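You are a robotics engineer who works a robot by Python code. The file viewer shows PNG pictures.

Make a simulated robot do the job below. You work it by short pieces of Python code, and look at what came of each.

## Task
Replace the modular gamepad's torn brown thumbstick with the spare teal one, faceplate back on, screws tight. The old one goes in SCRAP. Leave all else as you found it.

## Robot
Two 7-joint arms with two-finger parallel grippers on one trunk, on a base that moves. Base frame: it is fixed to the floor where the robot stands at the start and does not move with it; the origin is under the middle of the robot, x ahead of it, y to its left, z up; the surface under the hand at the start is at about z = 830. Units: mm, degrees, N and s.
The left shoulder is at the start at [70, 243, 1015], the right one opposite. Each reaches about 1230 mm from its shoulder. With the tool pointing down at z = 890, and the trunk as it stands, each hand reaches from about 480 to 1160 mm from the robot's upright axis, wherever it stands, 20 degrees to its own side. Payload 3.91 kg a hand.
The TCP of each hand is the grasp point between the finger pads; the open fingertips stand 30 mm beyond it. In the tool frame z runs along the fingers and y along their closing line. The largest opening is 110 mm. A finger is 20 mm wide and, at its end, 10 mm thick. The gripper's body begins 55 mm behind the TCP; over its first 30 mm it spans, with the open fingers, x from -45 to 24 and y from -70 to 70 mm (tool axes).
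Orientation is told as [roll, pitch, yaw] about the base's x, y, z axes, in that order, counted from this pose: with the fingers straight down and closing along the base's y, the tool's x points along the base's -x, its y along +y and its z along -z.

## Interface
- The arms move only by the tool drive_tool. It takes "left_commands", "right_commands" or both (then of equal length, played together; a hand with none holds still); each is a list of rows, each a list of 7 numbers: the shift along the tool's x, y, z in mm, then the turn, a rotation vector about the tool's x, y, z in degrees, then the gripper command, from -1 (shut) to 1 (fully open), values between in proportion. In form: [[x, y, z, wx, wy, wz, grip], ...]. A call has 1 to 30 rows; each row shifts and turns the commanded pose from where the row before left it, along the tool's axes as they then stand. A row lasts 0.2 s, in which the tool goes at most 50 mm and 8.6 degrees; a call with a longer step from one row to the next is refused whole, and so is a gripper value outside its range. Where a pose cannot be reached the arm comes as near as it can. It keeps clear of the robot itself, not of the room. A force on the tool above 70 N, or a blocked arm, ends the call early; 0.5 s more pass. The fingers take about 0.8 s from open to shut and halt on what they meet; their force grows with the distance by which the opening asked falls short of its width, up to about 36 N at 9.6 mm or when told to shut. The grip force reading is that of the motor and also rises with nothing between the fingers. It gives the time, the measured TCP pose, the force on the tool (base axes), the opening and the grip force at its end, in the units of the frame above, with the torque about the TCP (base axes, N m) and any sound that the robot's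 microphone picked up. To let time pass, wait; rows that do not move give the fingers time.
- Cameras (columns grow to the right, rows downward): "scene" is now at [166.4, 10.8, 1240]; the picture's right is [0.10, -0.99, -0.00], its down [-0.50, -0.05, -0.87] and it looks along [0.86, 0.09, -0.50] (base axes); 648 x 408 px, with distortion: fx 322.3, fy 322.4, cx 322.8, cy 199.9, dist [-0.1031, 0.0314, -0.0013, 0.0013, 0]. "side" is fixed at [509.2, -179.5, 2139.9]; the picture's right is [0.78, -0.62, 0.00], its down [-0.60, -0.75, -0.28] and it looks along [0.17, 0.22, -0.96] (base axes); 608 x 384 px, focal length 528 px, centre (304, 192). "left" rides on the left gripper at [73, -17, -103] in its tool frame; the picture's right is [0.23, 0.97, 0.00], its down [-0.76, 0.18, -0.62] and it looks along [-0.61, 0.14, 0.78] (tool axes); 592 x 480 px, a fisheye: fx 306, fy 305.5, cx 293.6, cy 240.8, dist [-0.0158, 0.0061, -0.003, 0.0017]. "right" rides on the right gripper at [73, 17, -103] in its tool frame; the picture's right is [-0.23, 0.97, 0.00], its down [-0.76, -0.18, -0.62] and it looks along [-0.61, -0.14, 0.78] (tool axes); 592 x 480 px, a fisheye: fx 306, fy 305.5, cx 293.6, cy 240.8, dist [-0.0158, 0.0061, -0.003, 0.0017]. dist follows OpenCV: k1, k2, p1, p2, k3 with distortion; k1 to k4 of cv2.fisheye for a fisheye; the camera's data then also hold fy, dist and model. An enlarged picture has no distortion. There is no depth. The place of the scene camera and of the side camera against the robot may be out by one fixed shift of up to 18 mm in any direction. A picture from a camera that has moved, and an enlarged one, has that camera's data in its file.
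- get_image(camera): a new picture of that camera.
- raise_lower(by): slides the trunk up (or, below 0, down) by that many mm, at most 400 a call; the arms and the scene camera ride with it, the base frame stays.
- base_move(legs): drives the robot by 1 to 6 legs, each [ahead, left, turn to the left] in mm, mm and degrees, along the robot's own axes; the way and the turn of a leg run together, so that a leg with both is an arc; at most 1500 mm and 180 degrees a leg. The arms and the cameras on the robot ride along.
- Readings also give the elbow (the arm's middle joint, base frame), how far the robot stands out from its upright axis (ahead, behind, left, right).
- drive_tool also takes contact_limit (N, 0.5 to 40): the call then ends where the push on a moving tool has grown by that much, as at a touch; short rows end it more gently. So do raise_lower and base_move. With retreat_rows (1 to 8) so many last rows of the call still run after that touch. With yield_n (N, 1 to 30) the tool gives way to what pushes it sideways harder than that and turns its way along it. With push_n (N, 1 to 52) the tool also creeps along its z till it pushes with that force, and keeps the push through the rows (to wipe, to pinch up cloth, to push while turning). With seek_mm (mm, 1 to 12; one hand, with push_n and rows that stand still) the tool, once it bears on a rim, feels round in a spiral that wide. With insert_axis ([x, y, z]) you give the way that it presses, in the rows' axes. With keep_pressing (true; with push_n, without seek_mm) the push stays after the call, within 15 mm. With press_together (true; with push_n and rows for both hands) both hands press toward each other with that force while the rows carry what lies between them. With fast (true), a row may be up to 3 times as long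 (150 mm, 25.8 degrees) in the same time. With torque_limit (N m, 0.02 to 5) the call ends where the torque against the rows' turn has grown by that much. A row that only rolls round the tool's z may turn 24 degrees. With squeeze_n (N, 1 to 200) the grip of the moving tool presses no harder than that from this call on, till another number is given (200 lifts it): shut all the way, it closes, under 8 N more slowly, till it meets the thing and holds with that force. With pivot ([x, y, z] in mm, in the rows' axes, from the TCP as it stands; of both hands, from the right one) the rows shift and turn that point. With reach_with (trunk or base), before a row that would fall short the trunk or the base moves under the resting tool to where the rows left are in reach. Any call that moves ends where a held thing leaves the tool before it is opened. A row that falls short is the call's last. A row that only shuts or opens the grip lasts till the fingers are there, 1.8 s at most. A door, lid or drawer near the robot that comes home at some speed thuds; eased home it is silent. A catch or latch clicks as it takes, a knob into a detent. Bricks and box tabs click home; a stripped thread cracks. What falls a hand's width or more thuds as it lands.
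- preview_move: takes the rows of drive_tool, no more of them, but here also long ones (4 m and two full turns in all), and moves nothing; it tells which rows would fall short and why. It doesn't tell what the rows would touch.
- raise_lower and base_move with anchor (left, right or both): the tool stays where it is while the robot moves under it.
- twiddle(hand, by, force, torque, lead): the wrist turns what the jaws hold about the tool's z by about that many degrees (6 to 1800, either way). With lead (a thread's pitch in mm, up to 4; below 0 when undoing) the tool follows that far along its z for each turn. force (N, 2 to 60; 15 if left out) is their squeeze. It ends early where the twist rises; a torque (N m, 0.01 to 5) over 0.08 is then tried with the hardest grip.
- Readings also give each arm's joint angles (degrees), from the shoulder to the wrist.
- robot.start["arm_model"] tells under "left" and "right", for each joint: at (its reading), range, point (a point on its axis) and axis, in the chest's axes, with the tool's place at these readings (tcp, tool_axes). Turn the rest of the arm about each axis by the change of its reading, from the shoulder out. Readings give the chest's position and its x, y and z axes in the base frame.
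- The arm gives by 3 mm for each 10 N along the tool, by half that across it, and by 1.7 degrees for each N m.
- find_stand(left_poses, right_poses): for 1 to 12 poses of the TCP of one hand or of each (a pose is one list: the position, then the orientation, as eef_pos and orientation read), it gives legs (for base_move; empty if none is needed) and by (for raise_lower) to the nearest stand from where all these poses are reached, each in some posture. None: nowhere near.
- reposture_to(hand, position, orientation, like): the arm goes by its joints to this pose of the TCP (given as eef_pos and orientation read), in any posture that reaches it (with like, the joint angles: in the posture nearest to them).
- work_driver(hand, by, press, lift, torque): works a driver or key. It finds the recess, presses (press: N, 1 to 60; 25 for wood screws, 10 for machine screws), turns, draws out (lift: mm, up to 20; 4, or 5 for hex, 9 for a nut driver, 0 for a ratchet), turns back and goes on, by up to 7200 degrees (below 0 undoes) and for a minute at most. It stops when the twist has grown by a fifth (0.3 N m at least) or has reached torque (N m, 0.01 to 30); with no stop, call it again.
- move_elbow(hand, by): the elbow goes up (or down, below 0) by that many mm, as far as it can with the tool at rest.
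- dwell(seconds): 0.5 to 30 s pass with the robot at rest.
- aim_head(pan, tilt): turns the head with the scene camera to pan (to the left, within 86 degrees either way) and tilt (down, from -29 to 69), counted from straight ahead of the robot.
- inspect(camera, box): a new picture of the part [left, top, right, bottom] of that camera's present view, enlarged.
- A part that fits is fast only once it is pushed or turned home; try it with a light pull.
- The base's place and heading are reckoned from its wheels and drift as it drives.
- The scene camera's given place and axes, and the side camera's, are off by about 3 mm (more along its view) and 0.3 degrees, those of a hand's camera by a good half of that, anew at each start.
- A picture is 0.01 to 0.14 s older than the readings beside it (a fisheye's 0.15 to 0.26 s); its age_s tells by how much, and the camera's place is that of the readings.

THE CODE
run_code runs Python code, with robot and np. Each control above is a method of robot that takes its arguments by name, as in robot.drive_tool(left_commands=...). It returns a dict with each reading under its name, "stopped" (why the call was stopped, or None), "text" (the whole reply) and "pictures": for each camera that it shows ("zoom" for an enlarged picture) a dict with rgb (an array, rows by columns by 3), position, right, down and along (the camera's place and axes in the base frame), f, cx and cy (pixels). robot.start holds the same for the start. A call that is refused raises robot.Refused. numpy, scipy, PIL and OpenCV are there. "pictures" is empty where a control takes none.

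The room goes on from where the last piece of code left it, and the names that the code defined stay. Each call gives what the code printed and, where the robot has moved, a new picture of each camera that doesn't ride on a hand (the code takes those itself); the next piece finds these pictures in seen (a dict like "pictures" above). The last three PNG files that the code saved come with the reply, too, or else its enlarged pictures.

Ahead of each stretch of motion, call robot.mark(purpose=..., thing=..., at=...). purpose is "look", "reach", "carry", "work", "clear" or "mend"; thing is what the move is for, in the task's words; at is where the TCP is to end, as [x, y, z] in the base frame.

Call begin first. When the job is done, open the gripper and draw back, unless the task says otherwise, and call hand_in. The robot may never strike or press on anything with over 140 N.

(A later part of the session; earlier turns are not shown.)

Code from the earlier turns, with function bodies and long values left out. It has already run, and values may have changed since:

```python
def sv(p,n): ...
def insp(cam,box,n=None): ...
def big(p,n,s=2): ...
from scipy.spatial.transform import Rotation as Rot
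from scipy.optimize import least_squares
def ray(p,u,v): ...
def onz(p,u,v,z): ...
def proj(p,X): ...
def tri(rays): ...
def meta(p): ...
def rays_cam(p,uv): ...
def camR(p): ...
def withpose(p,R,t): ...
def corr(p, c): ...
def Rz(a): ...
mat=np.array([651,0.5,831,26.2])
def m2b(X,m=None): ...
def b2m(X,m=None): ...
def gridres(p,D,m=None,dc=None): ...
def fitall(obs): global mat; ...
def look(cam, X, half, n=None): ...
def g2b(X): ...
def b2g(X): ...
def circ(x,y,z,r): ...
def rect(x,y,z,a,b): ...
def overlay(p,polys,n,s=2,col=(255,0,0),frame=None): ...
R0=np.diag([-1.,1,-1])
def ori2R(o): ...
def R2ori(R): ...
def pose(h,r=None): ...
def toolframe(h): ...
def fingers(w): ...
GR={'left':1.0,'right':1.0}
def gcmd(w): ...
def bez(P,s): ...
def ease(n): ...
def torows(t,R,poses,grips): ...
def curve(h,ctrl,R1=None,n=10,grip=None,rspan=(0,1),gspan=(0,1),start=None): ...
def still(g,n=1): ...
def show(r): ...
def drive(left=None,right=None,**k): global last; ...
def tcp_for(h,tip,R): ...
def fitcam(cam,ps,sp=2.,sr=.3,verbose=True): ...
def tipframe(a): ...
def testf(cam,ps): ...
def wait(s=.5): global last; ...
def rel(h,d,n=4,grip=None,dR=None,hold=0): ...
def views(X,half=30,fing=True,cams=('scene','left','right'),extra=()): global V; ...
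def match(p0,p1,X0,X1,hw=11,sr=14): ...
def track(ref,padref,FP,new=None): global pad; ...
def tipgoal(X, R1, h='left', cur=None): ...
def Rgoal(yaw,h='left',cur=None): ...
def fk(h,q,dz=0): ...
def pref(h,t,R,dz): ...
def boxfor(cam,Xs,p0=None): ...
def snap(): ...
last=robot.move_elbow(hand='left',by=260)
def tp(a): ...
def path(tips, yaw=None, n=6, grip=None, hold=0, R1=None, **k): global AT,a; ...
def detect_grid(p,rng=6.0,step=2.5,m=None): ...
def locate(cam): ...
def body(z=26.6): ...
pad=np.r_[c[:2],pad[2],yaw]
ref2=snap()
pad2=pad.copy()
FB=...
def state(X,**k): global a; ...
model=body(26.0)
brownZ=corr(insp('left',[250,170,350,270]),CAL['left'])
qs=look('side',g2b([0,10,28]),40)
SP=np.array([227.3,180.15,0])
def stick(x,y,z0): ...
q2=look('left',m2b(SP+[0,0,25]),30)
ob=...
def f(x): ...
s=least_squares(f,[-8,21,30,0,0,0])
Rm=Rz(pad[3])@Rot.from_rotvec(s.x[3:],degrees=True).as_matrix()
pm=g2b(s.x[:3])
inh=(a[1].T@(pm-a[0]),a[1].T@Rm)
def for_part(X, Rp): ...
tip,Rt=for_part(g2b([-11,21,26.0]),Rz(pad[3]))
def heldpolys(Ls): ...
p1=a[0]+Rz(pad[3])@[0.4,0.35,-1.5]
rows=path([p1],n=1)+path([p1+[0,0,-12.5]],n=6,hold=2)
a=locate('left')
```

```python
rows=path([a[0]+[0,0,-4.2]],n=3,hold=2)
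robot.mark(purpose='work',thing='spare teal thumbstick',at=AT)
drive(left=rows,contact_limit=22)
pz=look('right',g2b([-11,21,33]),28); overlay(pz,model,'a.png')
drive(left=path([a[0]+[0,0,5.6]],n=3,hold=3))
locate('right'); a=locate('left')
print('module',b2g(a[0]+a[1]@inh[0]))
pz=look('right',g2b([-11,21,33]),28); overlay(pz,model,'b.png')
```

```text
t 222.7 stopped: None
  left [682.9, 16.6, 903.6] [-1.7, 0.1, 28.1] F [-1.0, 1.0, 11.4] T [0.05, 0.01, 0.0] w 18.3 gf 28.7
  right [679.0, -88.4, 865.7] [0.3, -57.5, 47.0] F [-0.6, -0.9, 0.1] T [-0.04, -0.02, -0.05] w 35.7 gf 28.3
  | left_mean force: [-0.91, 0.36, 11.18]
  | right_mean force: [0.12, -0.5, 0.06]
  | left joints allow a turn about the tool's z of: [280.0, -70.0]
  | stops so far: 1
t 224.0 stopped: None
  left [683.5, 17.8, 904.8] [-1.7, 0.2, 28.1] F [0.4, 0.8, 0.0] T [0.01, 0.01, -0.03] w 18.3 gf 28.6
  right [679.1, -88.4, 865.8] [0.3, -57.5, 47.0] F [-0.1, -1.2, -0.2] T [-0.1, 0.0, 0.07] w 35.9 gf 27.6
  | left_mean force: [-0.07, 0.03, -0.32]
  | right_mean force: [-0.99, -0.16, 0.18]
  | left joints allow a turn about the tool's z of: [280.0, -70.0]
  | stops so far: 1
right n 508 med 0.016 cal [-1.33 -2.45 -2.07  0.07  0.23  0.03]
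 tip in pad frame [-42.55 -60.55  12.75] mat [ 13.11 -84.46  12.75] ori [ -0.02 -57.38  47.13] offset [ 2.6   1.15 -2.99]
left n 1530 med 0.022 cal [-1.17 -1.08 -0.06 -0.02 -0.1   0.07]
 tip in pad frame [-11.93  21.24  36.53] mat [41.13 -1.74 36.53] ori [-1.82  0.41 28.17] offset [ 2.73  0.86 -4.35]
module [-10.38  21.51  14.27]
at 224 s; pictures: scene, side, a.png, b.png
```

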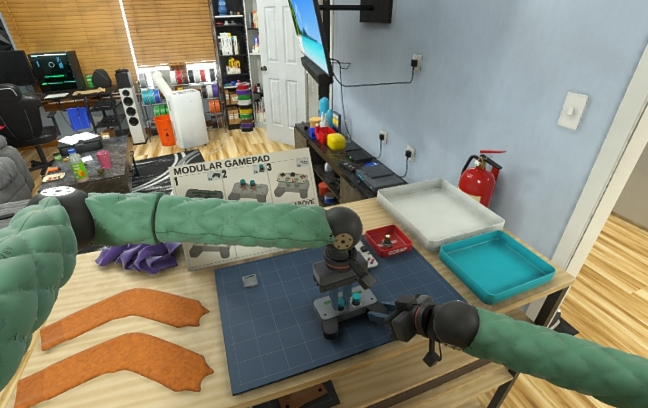

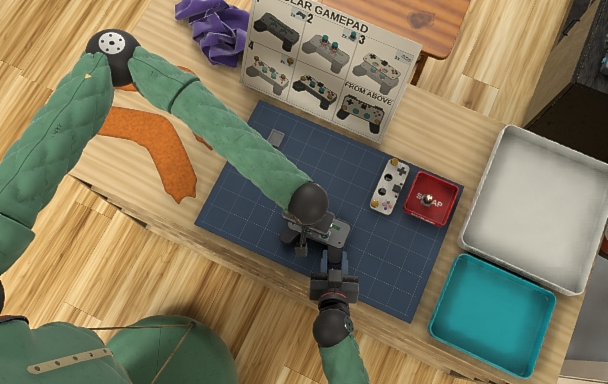

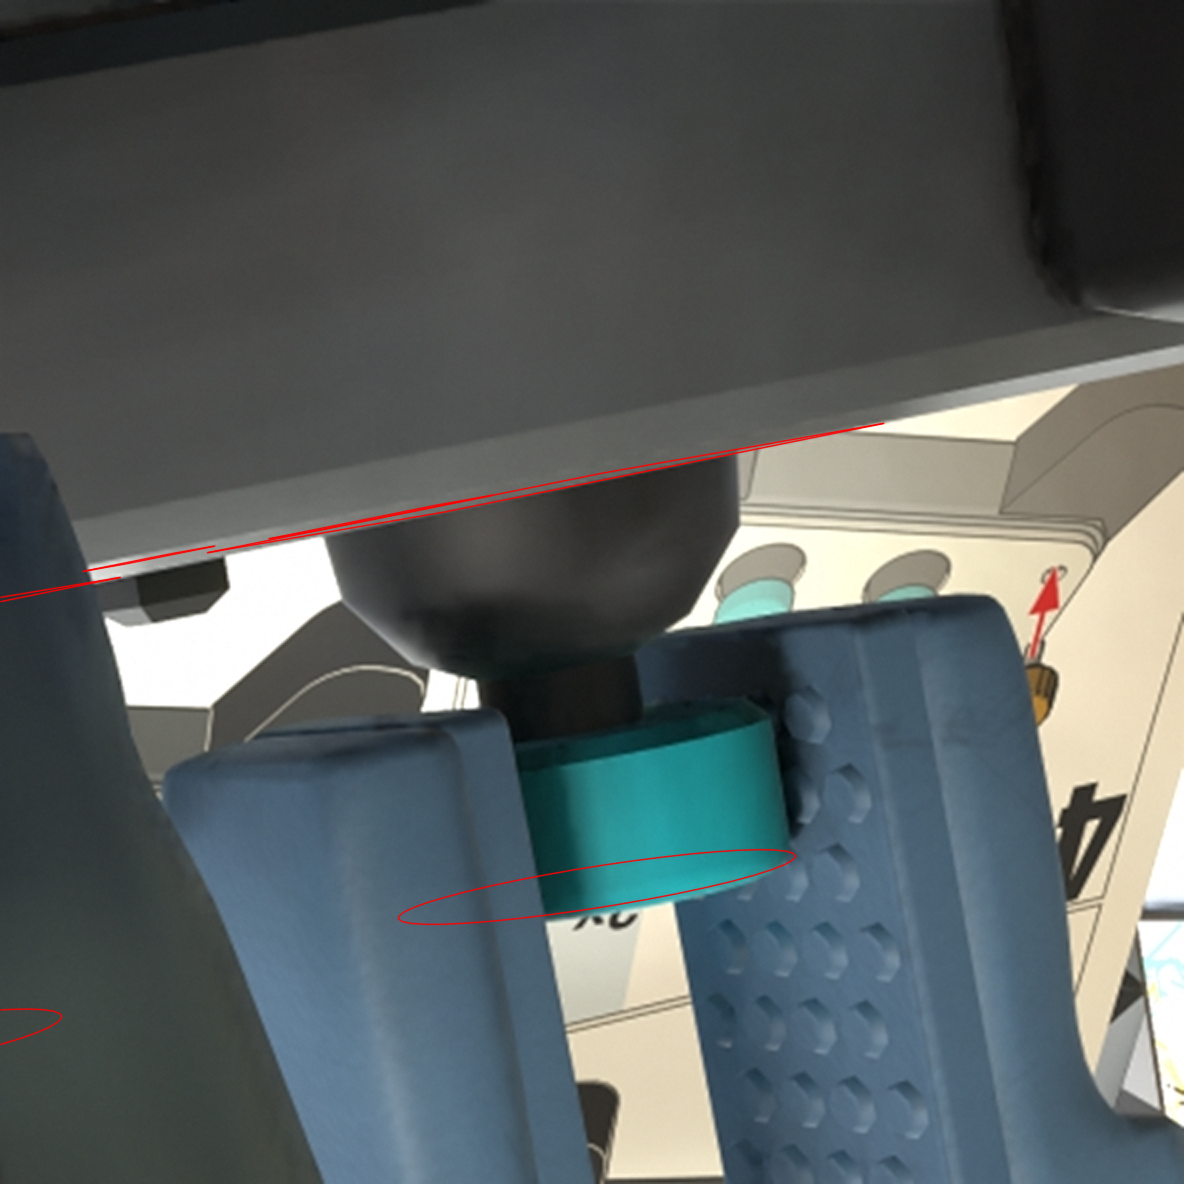

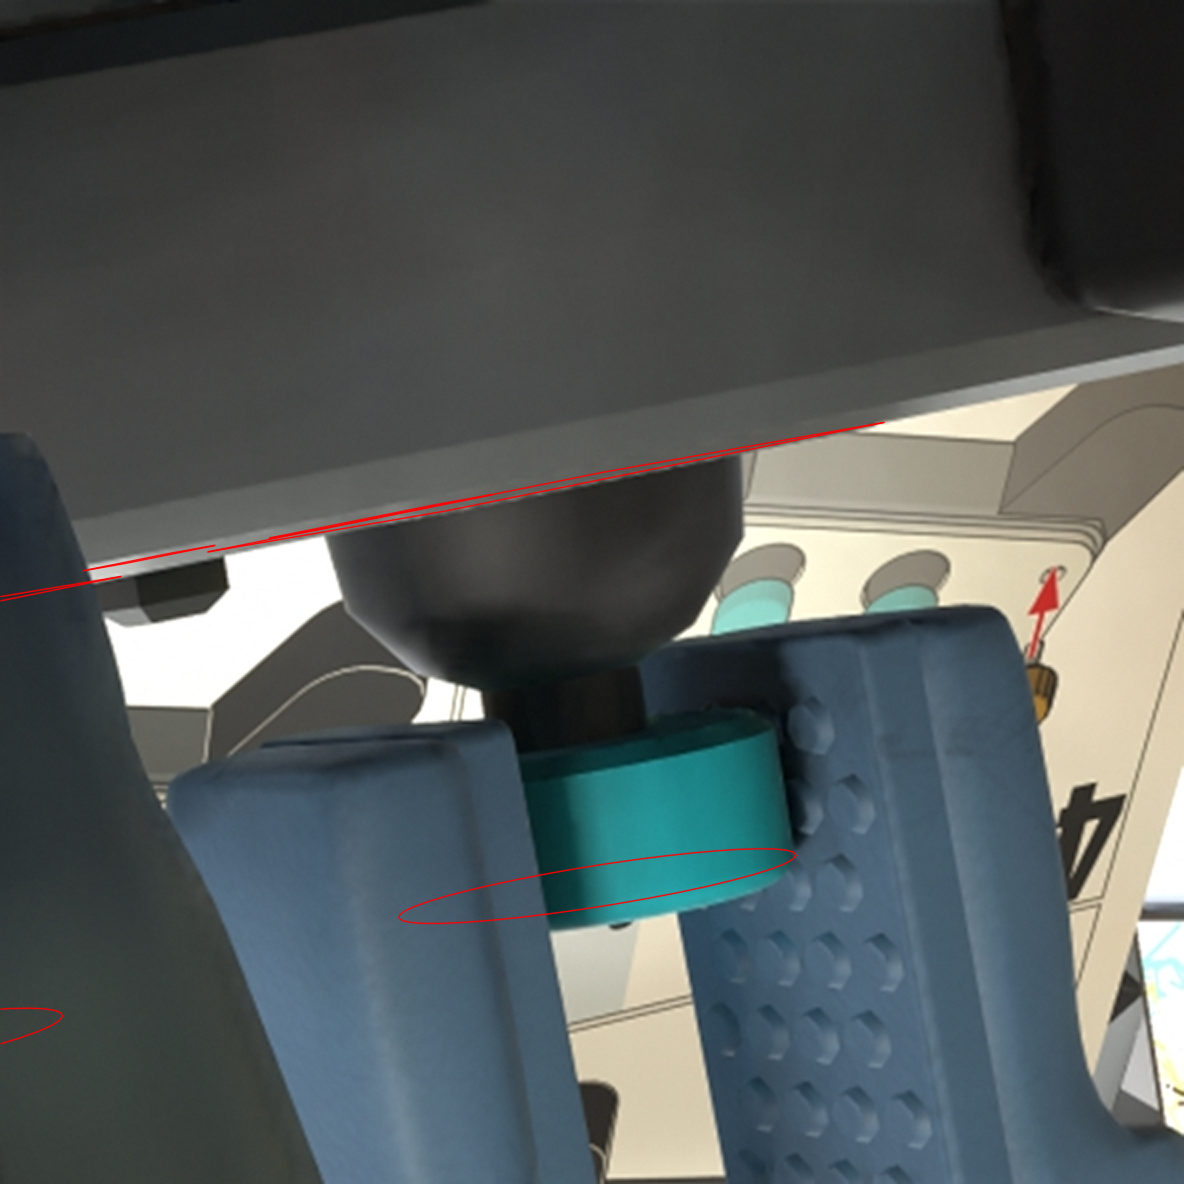

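```python
padB=np.array([707.34,4.66,833.93,28.43])
overlay(brownZ,model,'a.png',frame=lambda X:m2b(X,padB))
big(brownZ,'b.png')
```

```text
at 224 s; pictures: a.png, b.png
```

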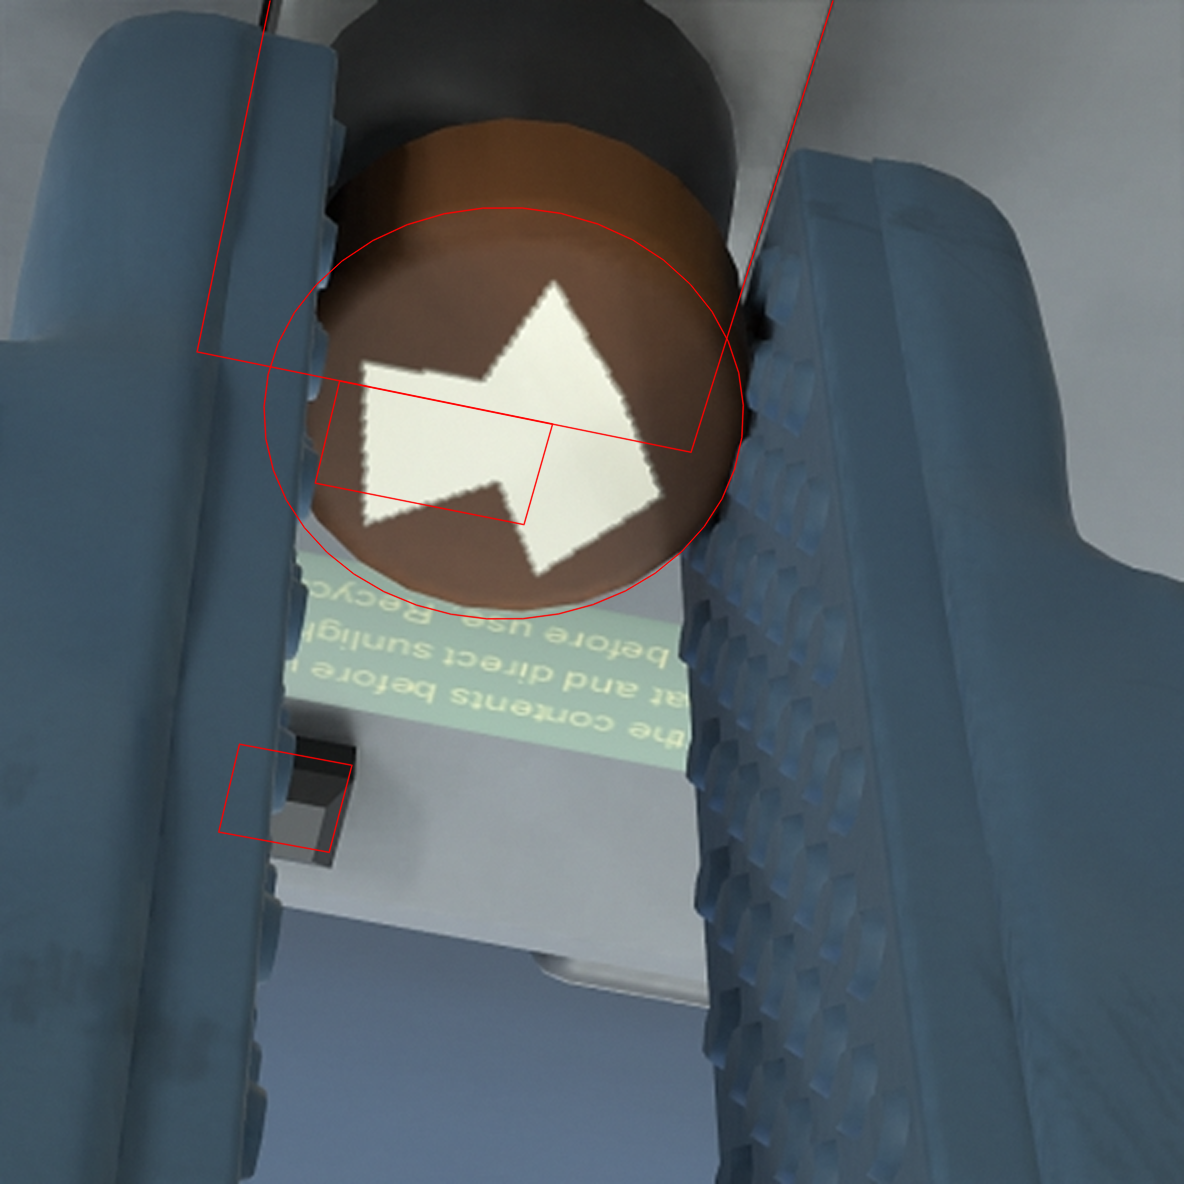

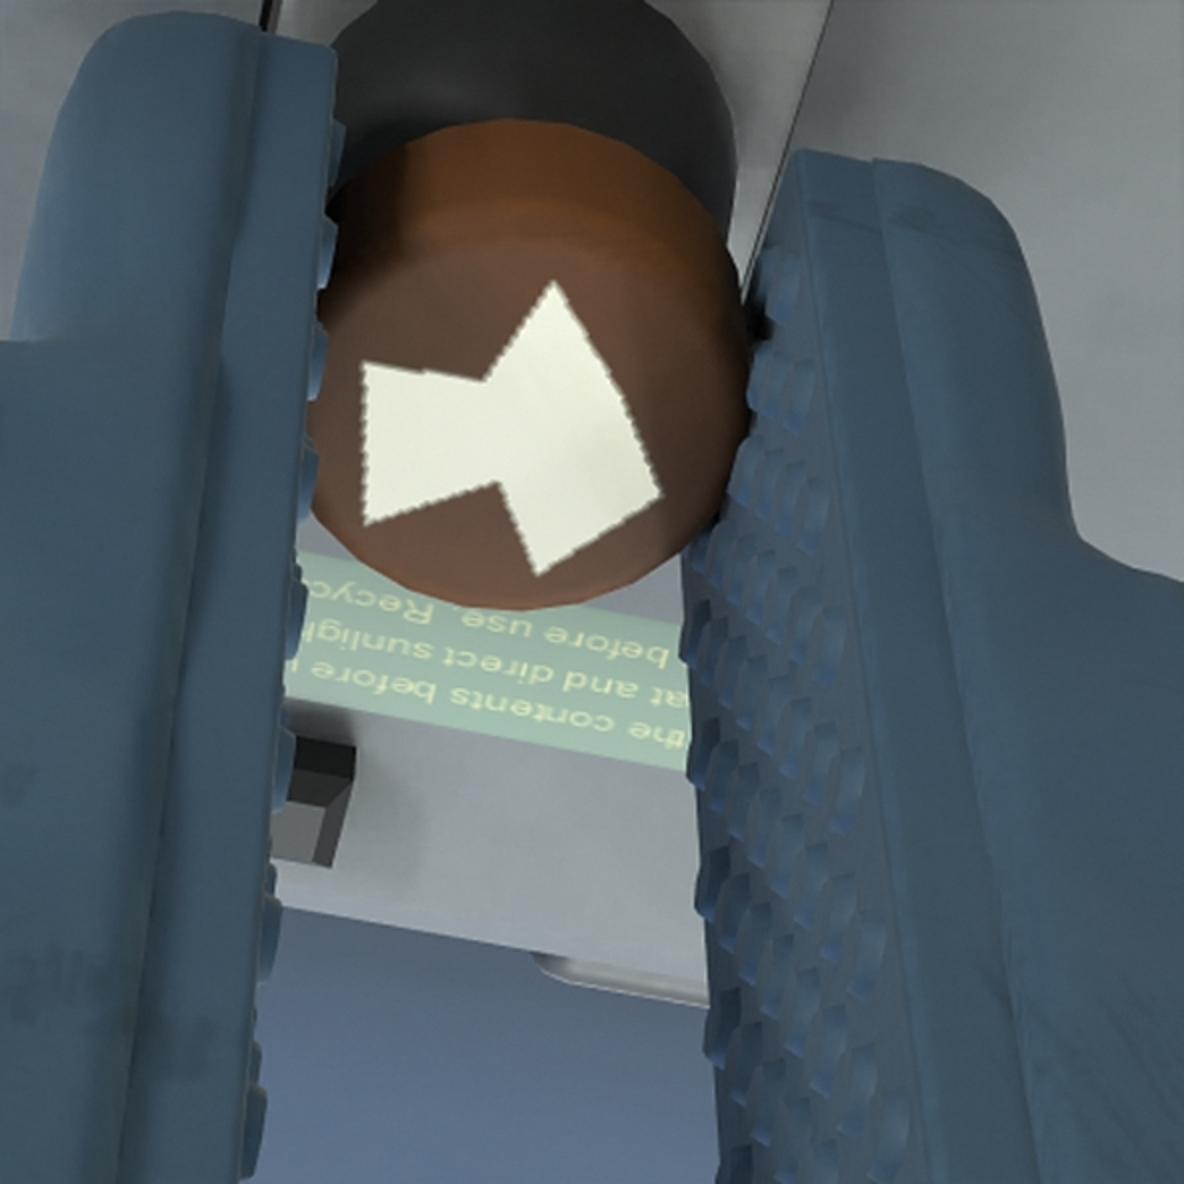

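```python
g=gcmd(29.5)
rows=path([a[0]+Rz(pad[3])@[-0.15,-0.15,-2.2]],n=2)
robot.mark(purpose='work',thing='spare teal thumbstick',at=AT)
drive(left=rows+still(-1,1))
robot.mark(purpose='clear',thing='spare teal thumbstick',at=AT)
drive(left=still(g,1))
N=np.array([230.5,-160.9,0])
rows=path([a[0]+[0,0,55],a[0]+[0,0,75],m2b(N+[0,0,110]),m2b(N+[0,0,70]),m2b(N+[0,0,25])],-63.3,n=18,rspan=(.1,.9),hold=3)
robot.mark(purpose='reach',thing='faceplate',at=AT)
drive(left=rows)
track(ref2,pad2,FB); a=locate('left')
plate=[circ(-11,s*21,3,10.9) for s in (1,-1)]+[rect(19,0,13.3,8.5,8.5),rect(3,0,3,30,73)]
plf=np.r_[m2b([230.5,-160.9+19,6]),-63.3]
q2=look('left',m2b([230,-145,12]),50); overlay(q2,plate,'a.png',frame=lambda X:m2b(X,plf))
qs=look('side',g2b([0,0,28]),45); overlay(qs,model,'b.png')
q=look('scene',m2b([230,-150,10]),60,'c.png')
```

```text
t 224.7 stopped: None
  left [683.0, 17.9, 903.4] [-1.7, 0.1, 28.1] F [-0.1, 0.2, 3.4] T [0.02, 0.01, -0.02] w 18.3 gf 28.5
  right [679.1, -88.5, 865.8] [0.3, -57.5, 47.0] F [-0.5, -1.9, 0.0] T [-0.04, -0.02, 0.01] w 36.0 gf 27.7
  | left joints allow a turn about the tool's z of: [280.0, -70.0]
  | stops so far: 1
t 225.9 stopped: None
  left [683.0, 17.9, 903.0] [-1.6, 0.2, 28.1] F [0.0, 0.2, -0.1] T [0.01, 0.05, 0.05] w 29.3 gf 0.1
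  right [679.1, -88.5, 865.8] [0.4, -57.5, 46.9] F [-0.5, -1.4, 0.3] T [0.04, -0.03, -0.09] w 35.7 gf 27.6
  | left_mean force: [0.01, -0.15, 0.16]
  | right_mean force: [-0.32, -0.72, -0.07]
  | left joints allow a turn about the tool's z of: [280.0, -70.0]
  | stops so far: 1
Traceback (most recent call last):
  File "code47", line 10, in <module>
    drive(left=rows)
    ~~~~~^^^^^^^^^^^
  File "code14", line 36, in drive
    last=robot.drive_tool(**k); show(last); return last
Refused: row 9 steps farther than a row can; nothing moved
at 226 s; pictures: scene, side
```

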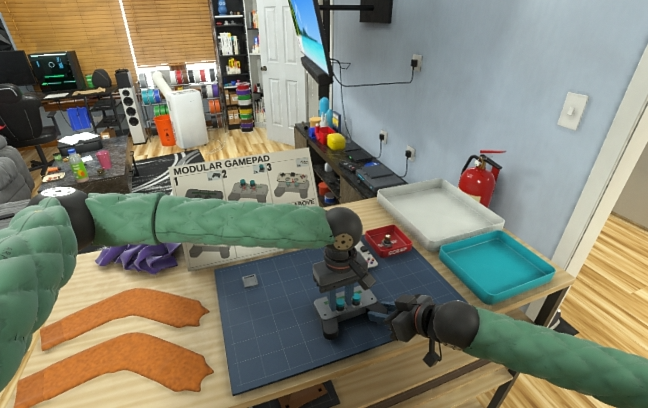

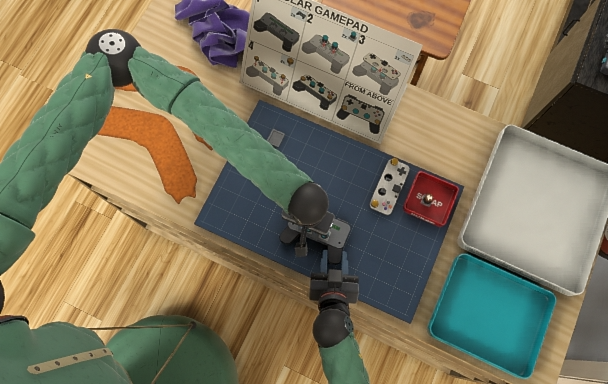

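```python
a=locate('left')
rows=path([a[0]+[0,0,55],a[0]+[0,0,75],m2b(N+[0,0,110]),m2b(N+[0,0,70]),m2b(N+[0,0,25])],-63.3,n=20,rspan=(.1,.92),hold=3)
robot.mark(purpose='reach',thing='faceplate',at=AT)
drive(left=rows)
track(ref2,pad2,FB); a=locate('left')
plate=[circ(-11,s*21,3,10.9) for s in (1,-1)]+[rect(19,0,13.3,8.5,8.5),rect(3,0,3,30,73)]
plf=np.r_[m2b([230.5,-160.9+19,6]),-63.3]
q2=look('left',m2b([230,-145,12]),50); overlay(q2,plate,'a.png',frame=lambda X:m2b(X,plf))
qs=look('side',g2b([0,0,28]),45); overlay(qs,model,'b.png')
q=look('scene',m2b([230,-150,10]),60,'c.png')
```

```text
left n 1477 med 0.022 cal [-1.35 -0.44 -0.4  -0.02  0.03  0.08]
 tip in pad frame [-11.91  21.43  35.53] mat [41.14 -1.56 35.53] ori [-1.73  0.41 28.18] offset [ 3.18  0.89 -3.55]
t 230.6 stopped: None
  left [923.2, -40.6, 891.8] [-0.1, -0.2, -63.3] F [-0.9, 0.0, -0.9] T [0.02, 0.01, 0.0] w 29.3 gf 0.1
  right [679.1, -88.5, 865.7] [0.3, -57.5, 46.9] F [0.3, -0.9, -0.1] T [-0.08, 0.0, -0.12] w 35.7 gf 27.5
  | left_mean force: [-0.25, 0.14, 0.08]
  | right_mean force: [-0.54, -0.38, 0.33]
  | left joints allow a turn about the tool's z of: [160.0, -180.0]
  | stops so far: 1
scene n 1650 med 0.052 cal [ 5.49  2.42 -3.4  -0.11 -0.09 -0.06]
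pad [707.32   4.69 833.93  28.54] moved [-2.01  1.19  0.    1.75] n [14, 14] res 0.07
left n 999 med 0.036 cal [ 2.45 -1.58 -1.03 -0.05 -0.06  0.11]
 tip in pad frame [ 170.88 -144.1    24.21] mat [ 228.93 -161.66   24.21] ori [ -0.14  -0.06 -63.31] offset [ 3.09  0.47 -3.66]
at 231 s; pictures: scene, side, a.png, b.png, c.png
```

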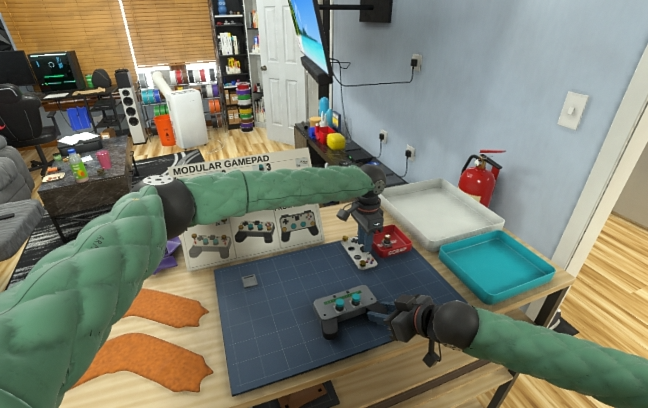

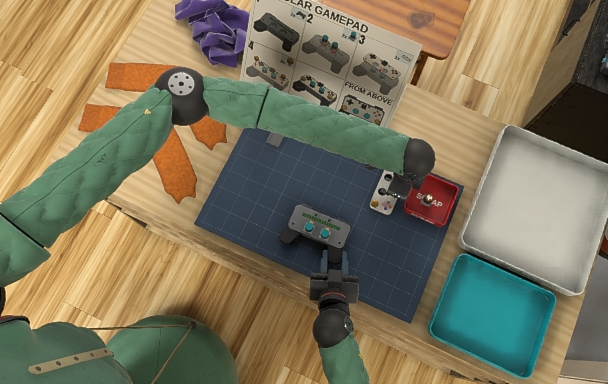

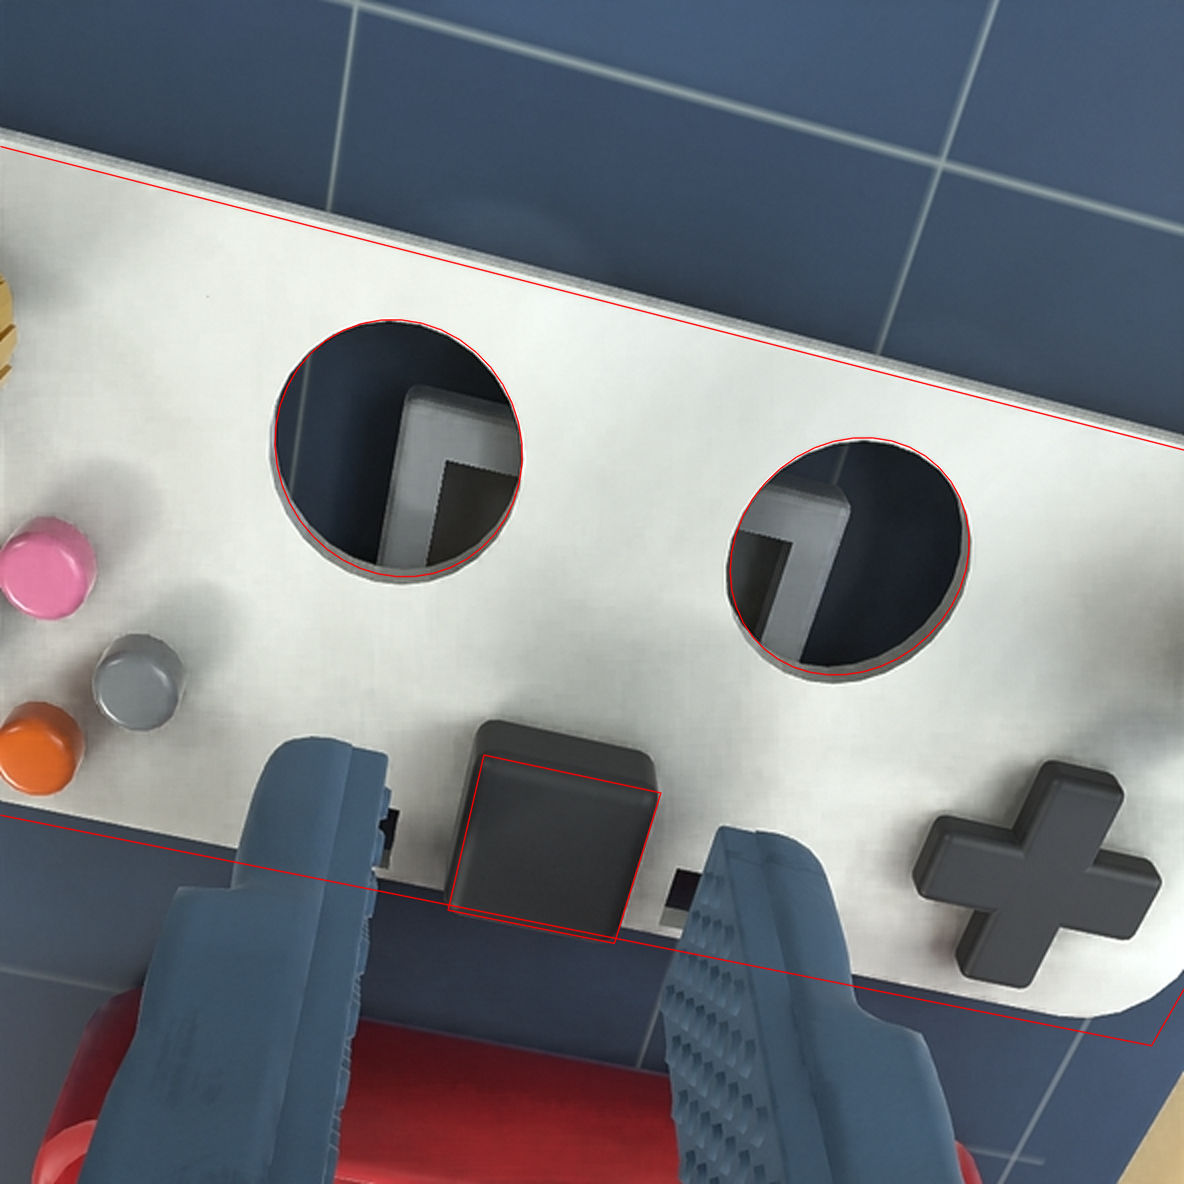

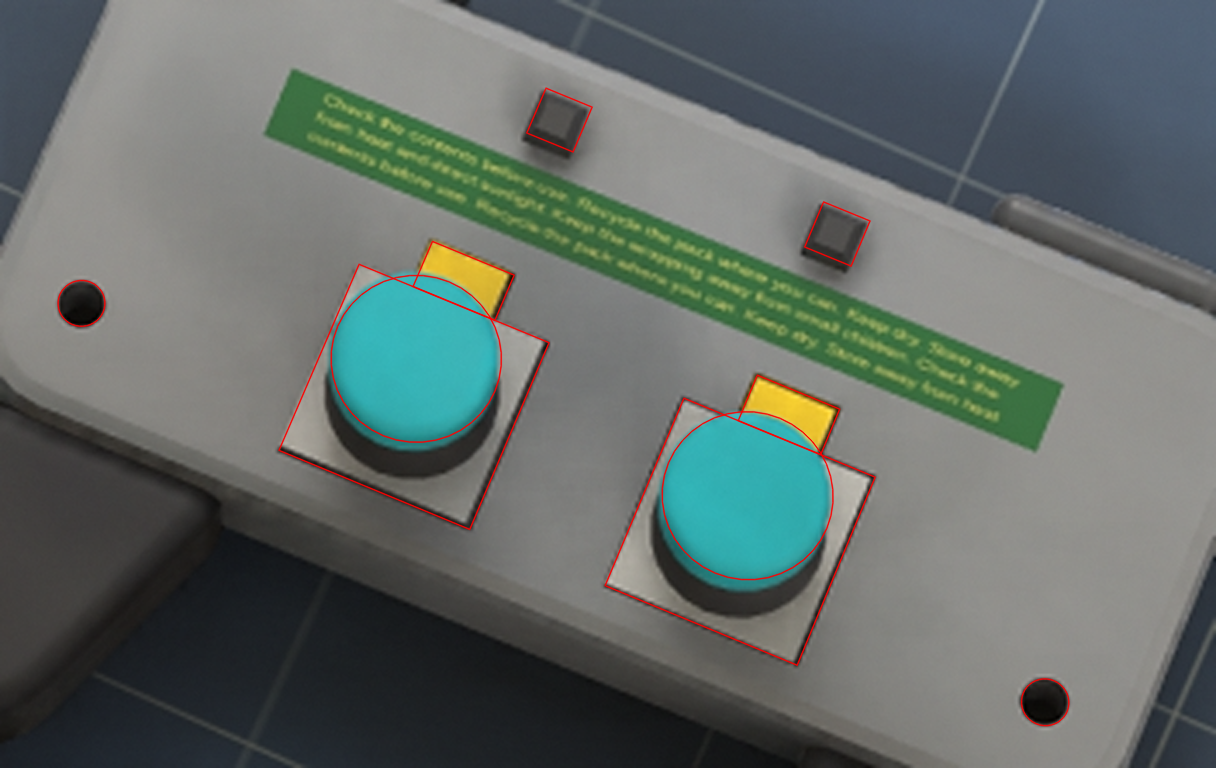

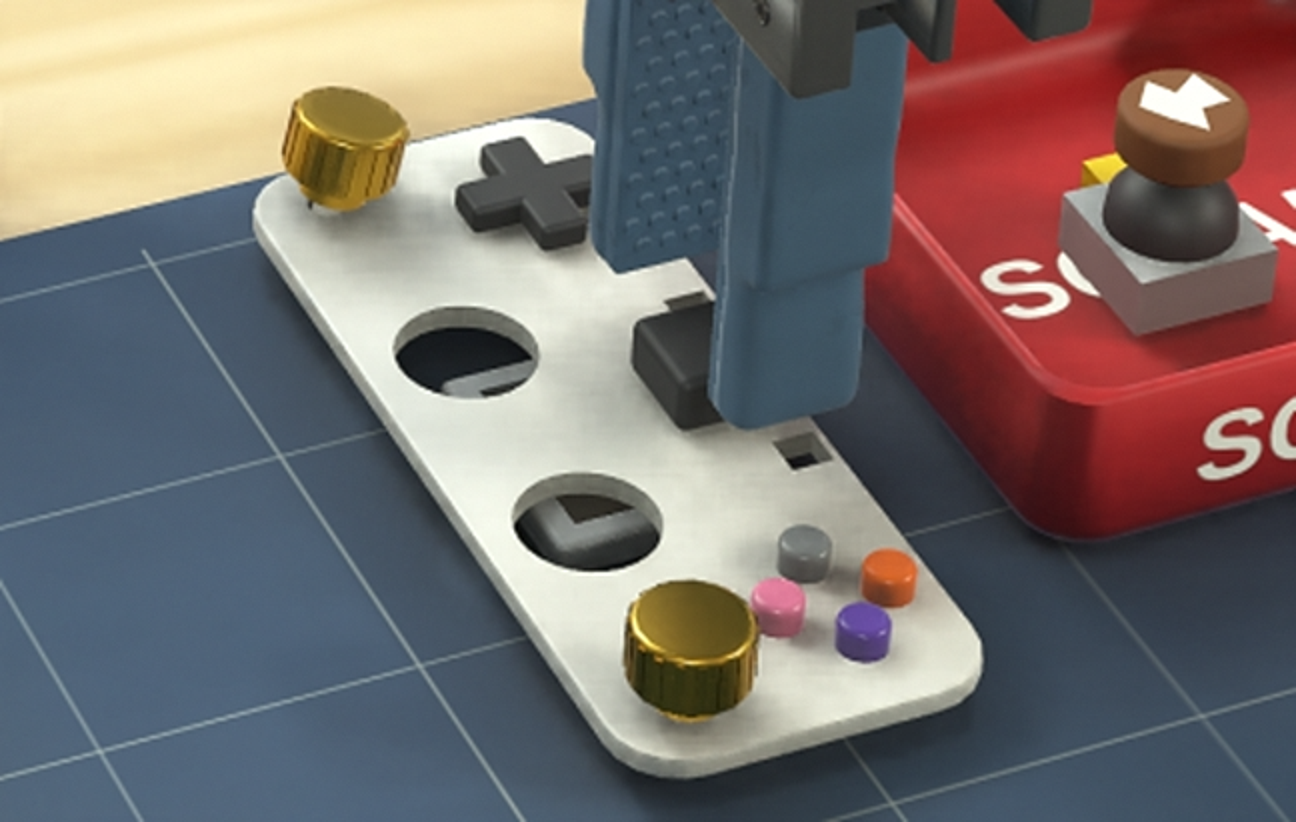

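```python
rows=path([m2b([230.2,-161.1,19]),m2b([230.2,-161.1,11.3])],-63.3,n=4)
robot.mark(purpose='reach',thing='faceplate',at=AT)
drive(left=rows+still(-1,2),squeeze_n=30); GR['left']=-1
a=locate('left'); aP=a
rows=path([a[0]+[0,0,22]],n=4,hold=1)
robot.mark(purpose='carry',thing='faceplate',at=list(g2b([19,0,61])-[3.2,.6,-4]))
drive(left=rows)
a=locate('left')
look('scene',m2b([230,-150,30]),60,'a.png'); q=look('left',m2b([230,-145,35]),85,'b.png'); q=look('right',m2b([260,-130,30]),40,'c.png')
```

```text
t 232.8 stopped: None
  left [923.7, -40.0, 879.0] [0.3, 0.0, -63.3] F [-1.1, 0.7, 0.5] T [0.0, -0.05, -0.03] w 16.6 gf 24.7
  right [679.1, -88.6, 865.8] [0.3, -57.5, 46.9] F [-1.5, -0.9, 0.5] T [0.19, 0.18, 0.25] w 35.8 gf 28.6
  | left_mean force: [0.03, 0.27, -0.1]
  | right_mean force: [-1.04, -0.47, 0.13]
  | left joints allow a turn about the tool's z of: [160.0, -180.0]
  | stops so far: 1
left n 790 med 0.022 cal [ 2.49 -1.29 -1.24  0.03 -0.03  0.11]
 tip in pad frame [ 172.49 -144.14   11.8 ] mat [ 230.54 -161.65   11.8 ] ori [  0.24   0.08 -63.31] offset [ 3.88  0.42 -3.26]
t 234.0 stopped: None
  left [924.0, -40.0, 901.4] [0.3, 0.0, -63.3] F [1.3, -1.5, -0.5] T [-0.06, -0.02, -0.01] w 16.6 gf 24.6
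  right [679.1, -88.6, 865.8] [0.3, -57.5, 46.9] F [-0.6, -0.8, -0.4] T [-0.14, -0.07, -0.16] w 36.1 gf 27.6
  | left joints allow a turn about the tool's z of: [160.0, -180.0]
  | stops so far: 1
left n 1031 med 0.038 cal [ 1.61 -3.08  0.52  0.05 -0.06  0.11]
 tip in pad frame [ 171.49 -143.72   32.54] mat [ 229.53 -161.26   32.54] ori [  0.23   0.06 -63.34] offset [ 2.5   0.31 -4.93]
at 234 s; pictures: scene, side, a.png, b.png, c.png
```

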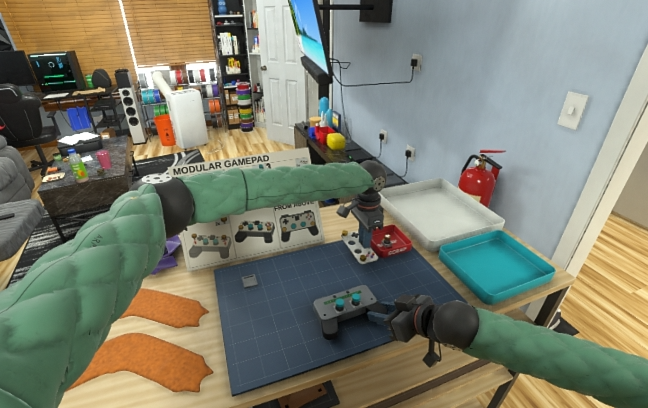

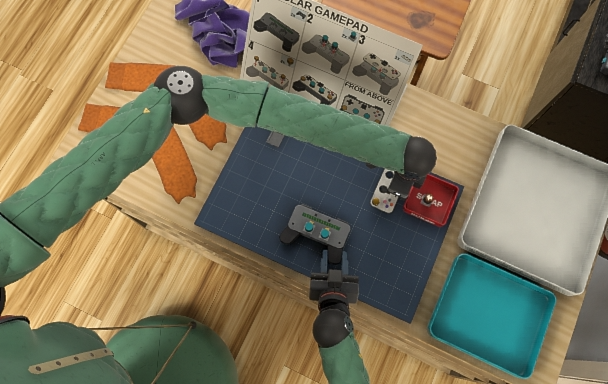

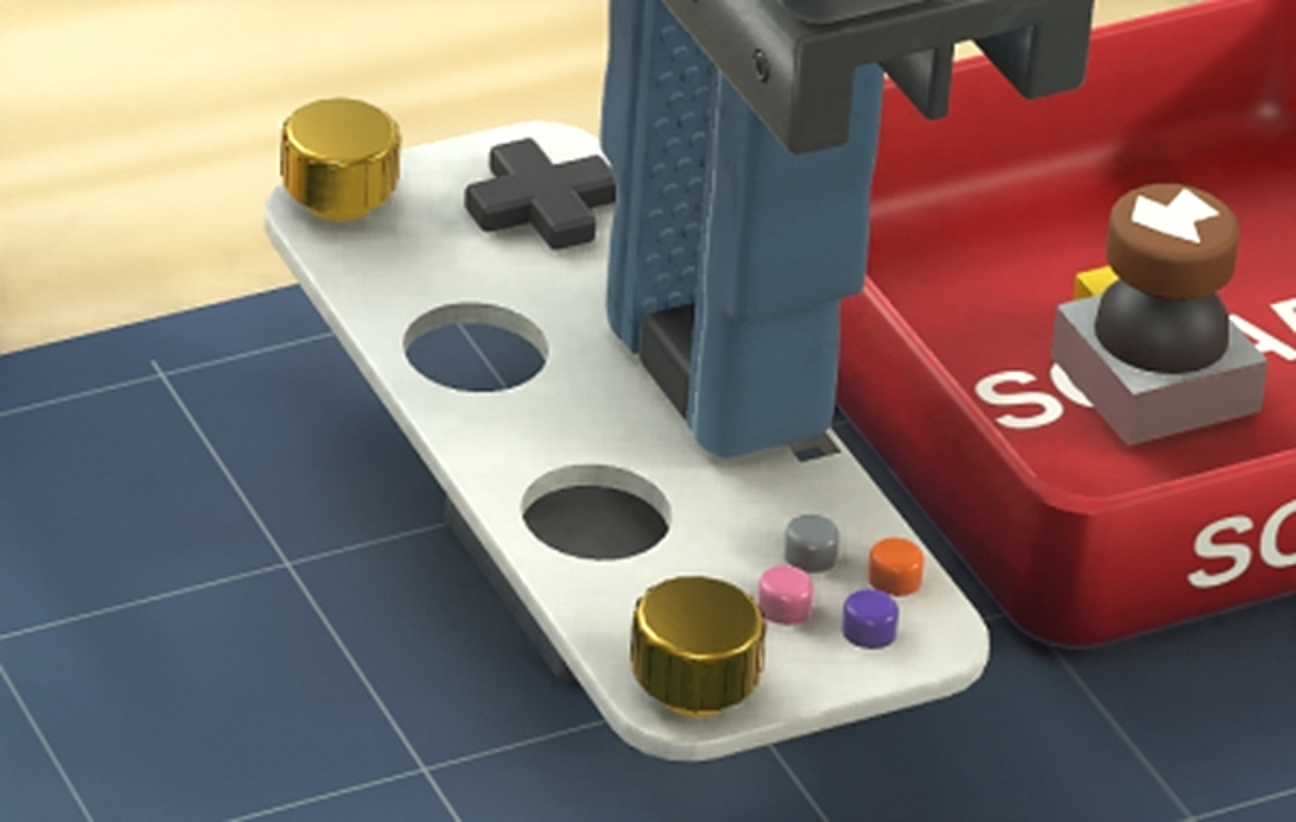

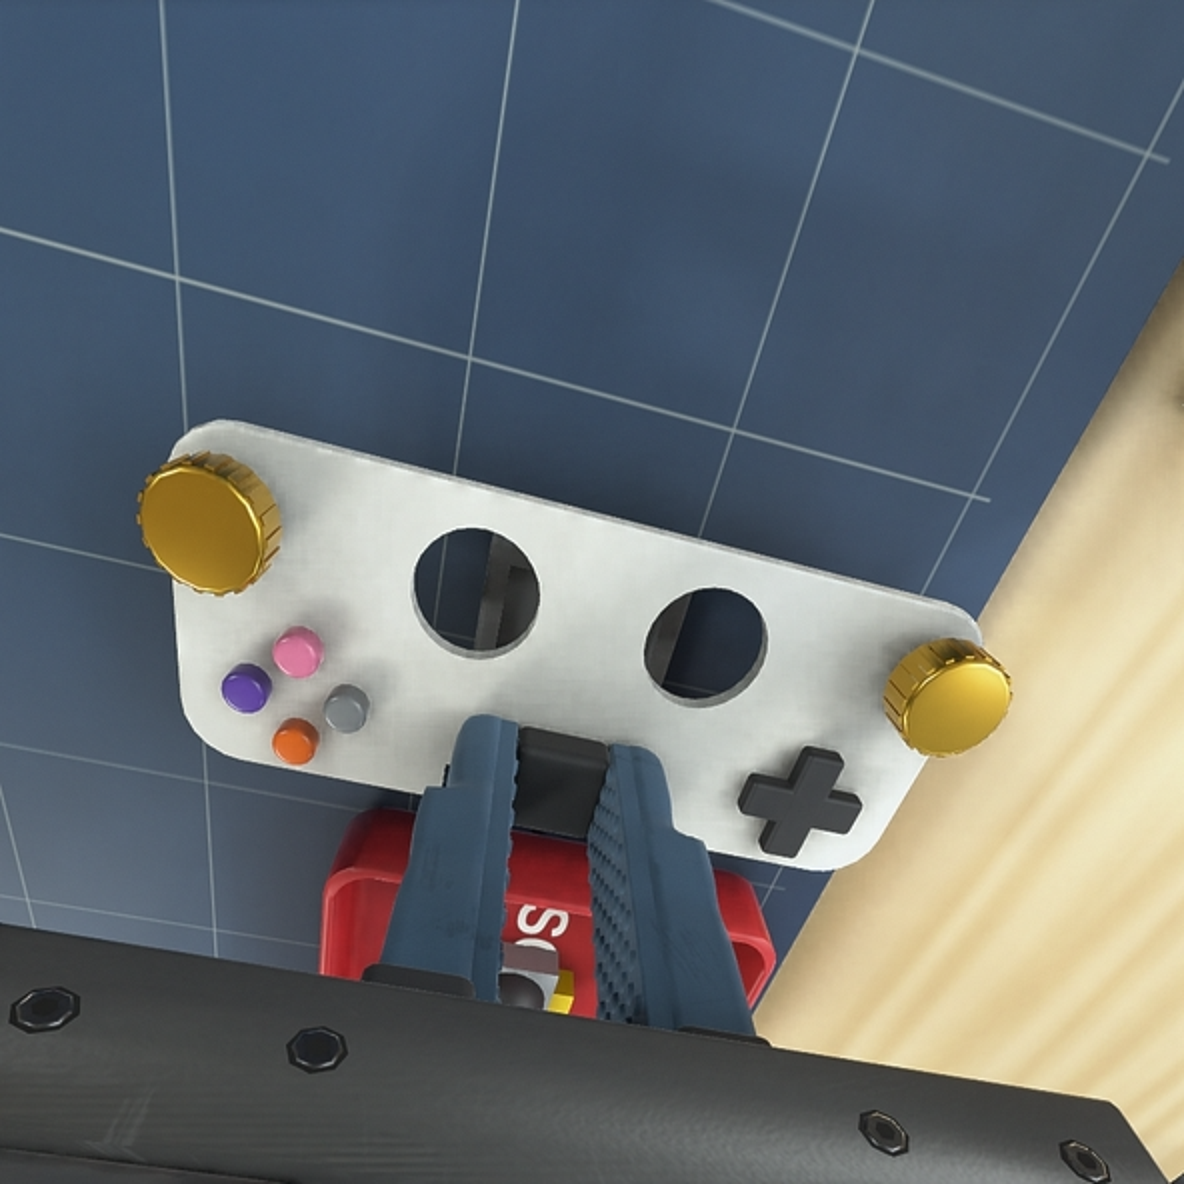

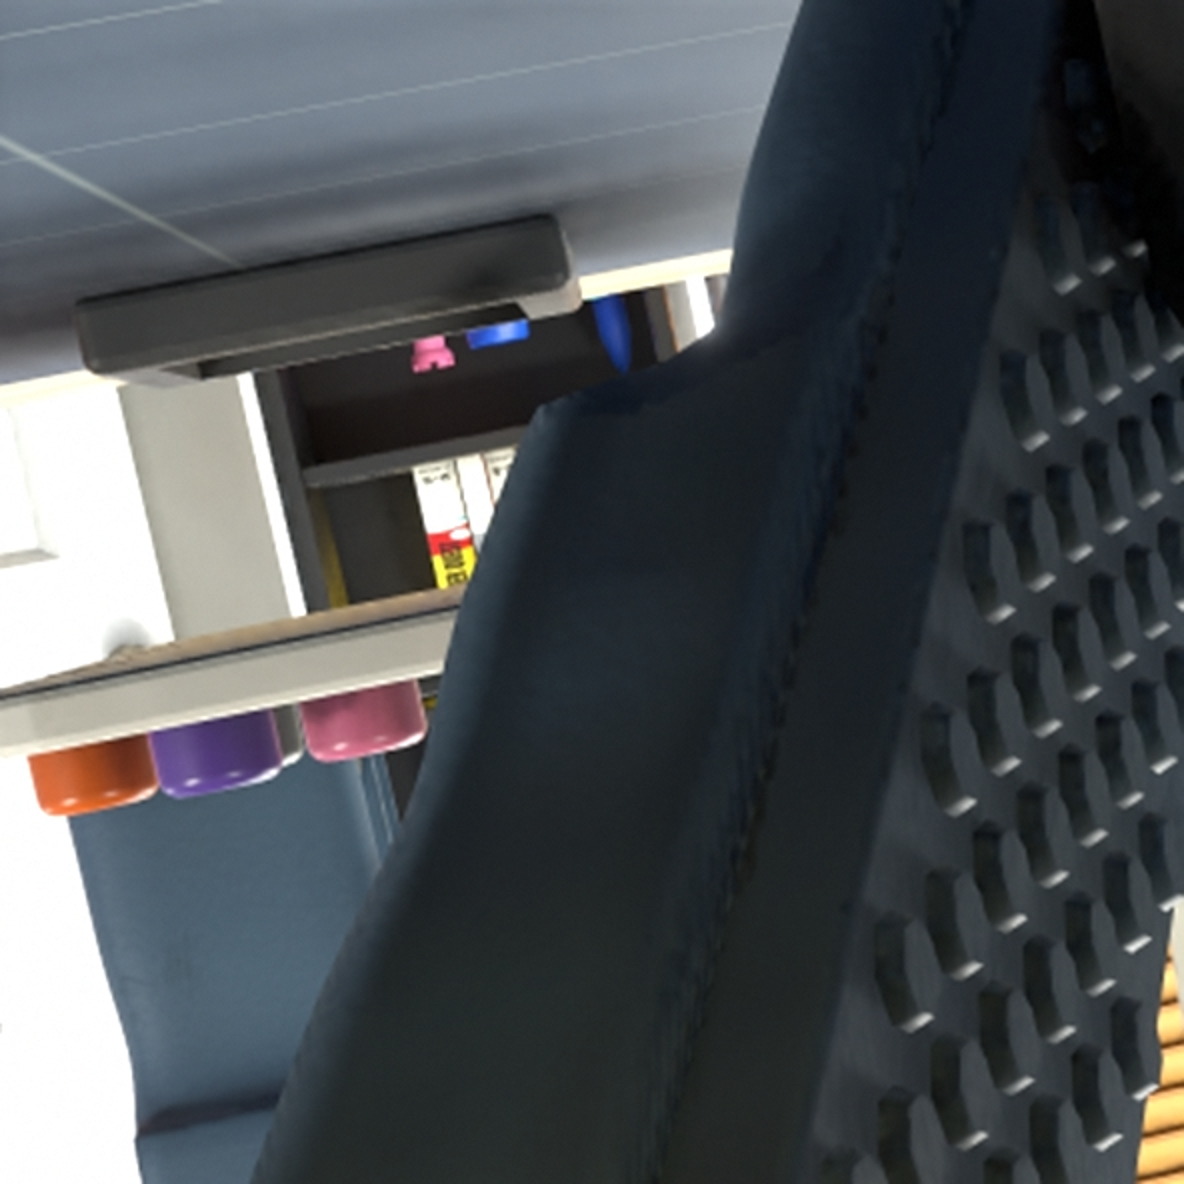

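```python
T=g2b([19.5,0,58.5])
rows=path([a[0]+[0,0,55],a[0]+[0,0,85],T+[0,0,60],T+[0,0,45],T],pad[3],n=22,rspan=(.08,.86),hold=3)
robot.mark(purpose='carry',thing='faceplate',at=AT)
drive(left=rows)
FB2=[[-30,38,22],[-30,-38,22],[-27,72,24],[-27,-72,24],[-62,78,20],[-68,60,20],[-66,-70,20],[-55,48,20]]
track(ref2,pad2,FB2); locate('right'); a=locate('left')
Rpl=Rz(-63.3); inh=(aP[1].T@(m2b([230.5,-161.1+19,6])-aP[0]),aP[1].T@Rpl)
plate=[circ(-11,s*21,3.3,11) for s in (1,-1)]+[rect(2,0,z,30,73) for z in (0,3.3)]+[circ(-16,s*62,-8,2.5) for s in (1,-1)]
print('plate',b2g(a[0]+a[1]@inh[0]))
model=[circ(-11,s*21,47.3,10) for s in (1,-1)]+[circ(-16,s*62,26,2.8) for s in (1,-1)]
V={}
for c,X,h,n in [('scene',[0,0,42],62,'a.png'),('left',[-11,0,53],42,'b.png'),('right',[-12,45,42],40,'c.png')]:
    V[c]=look(c,g2b(X),h); overlay(V[c],heldpolys(plate)+model,n)
```

```text
t 239.1 stopped: None
  left [722.2, 14.0, 926.9] [0.1, -0.2, 28.3] F [0.0, 1.4, -0.6] T [0.0, -0.02, -0.01] w 16.6 gf 25.1
  right [679.1, -88.6, 865.8] [0.3, -57.5, 46.9] F [-1.5, -1.1, 0.2] T [-0.02, 0.06, 0.12] w 36.0 gf 28.1
  | left_mean force: [0.52, 0.43, -0.59]
  | right_mean force: [-0.87, -1.07, -0.25]
  | left joints allow a turn about the tool's z of: [270.0, -70.0]
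  | stops so far: 1
scene n 1496 med 0.051 cal [ 5.49  2.38 -3.41 -0.12 -0.09 -0.06]
pad [707.09   4.54 833.93  28.63] moved [-2.25  1.04  0.    1.83] n [6, 6] res 0.28
right n 579 med 0.022 cal [-1.29 -2.46 -2.06  0.07  0.21  0.03]
 tip in pad frame [-42.34 -60.39  12.74] mat [ 13.07 -84.56  12.74] ori [ -0.03 -57.38  47.12] offset [ 2.58  1.27 -3.01]
left n 2150 med 0.028 cal [-1.49 -0.82  0.24 -0.07 -0.06  0.04]
 tip in pad frame [21.22  0.01 60.02] mat [ 74.67 -22.17  60.02] ori [ 0.04 -0.11 28.35] offset [ 3.44  0.62 -2.95]
plate [ 1.7   0.   54.15]
at 239 s; pictures: scene, side, a.png, b.png, c.png
```

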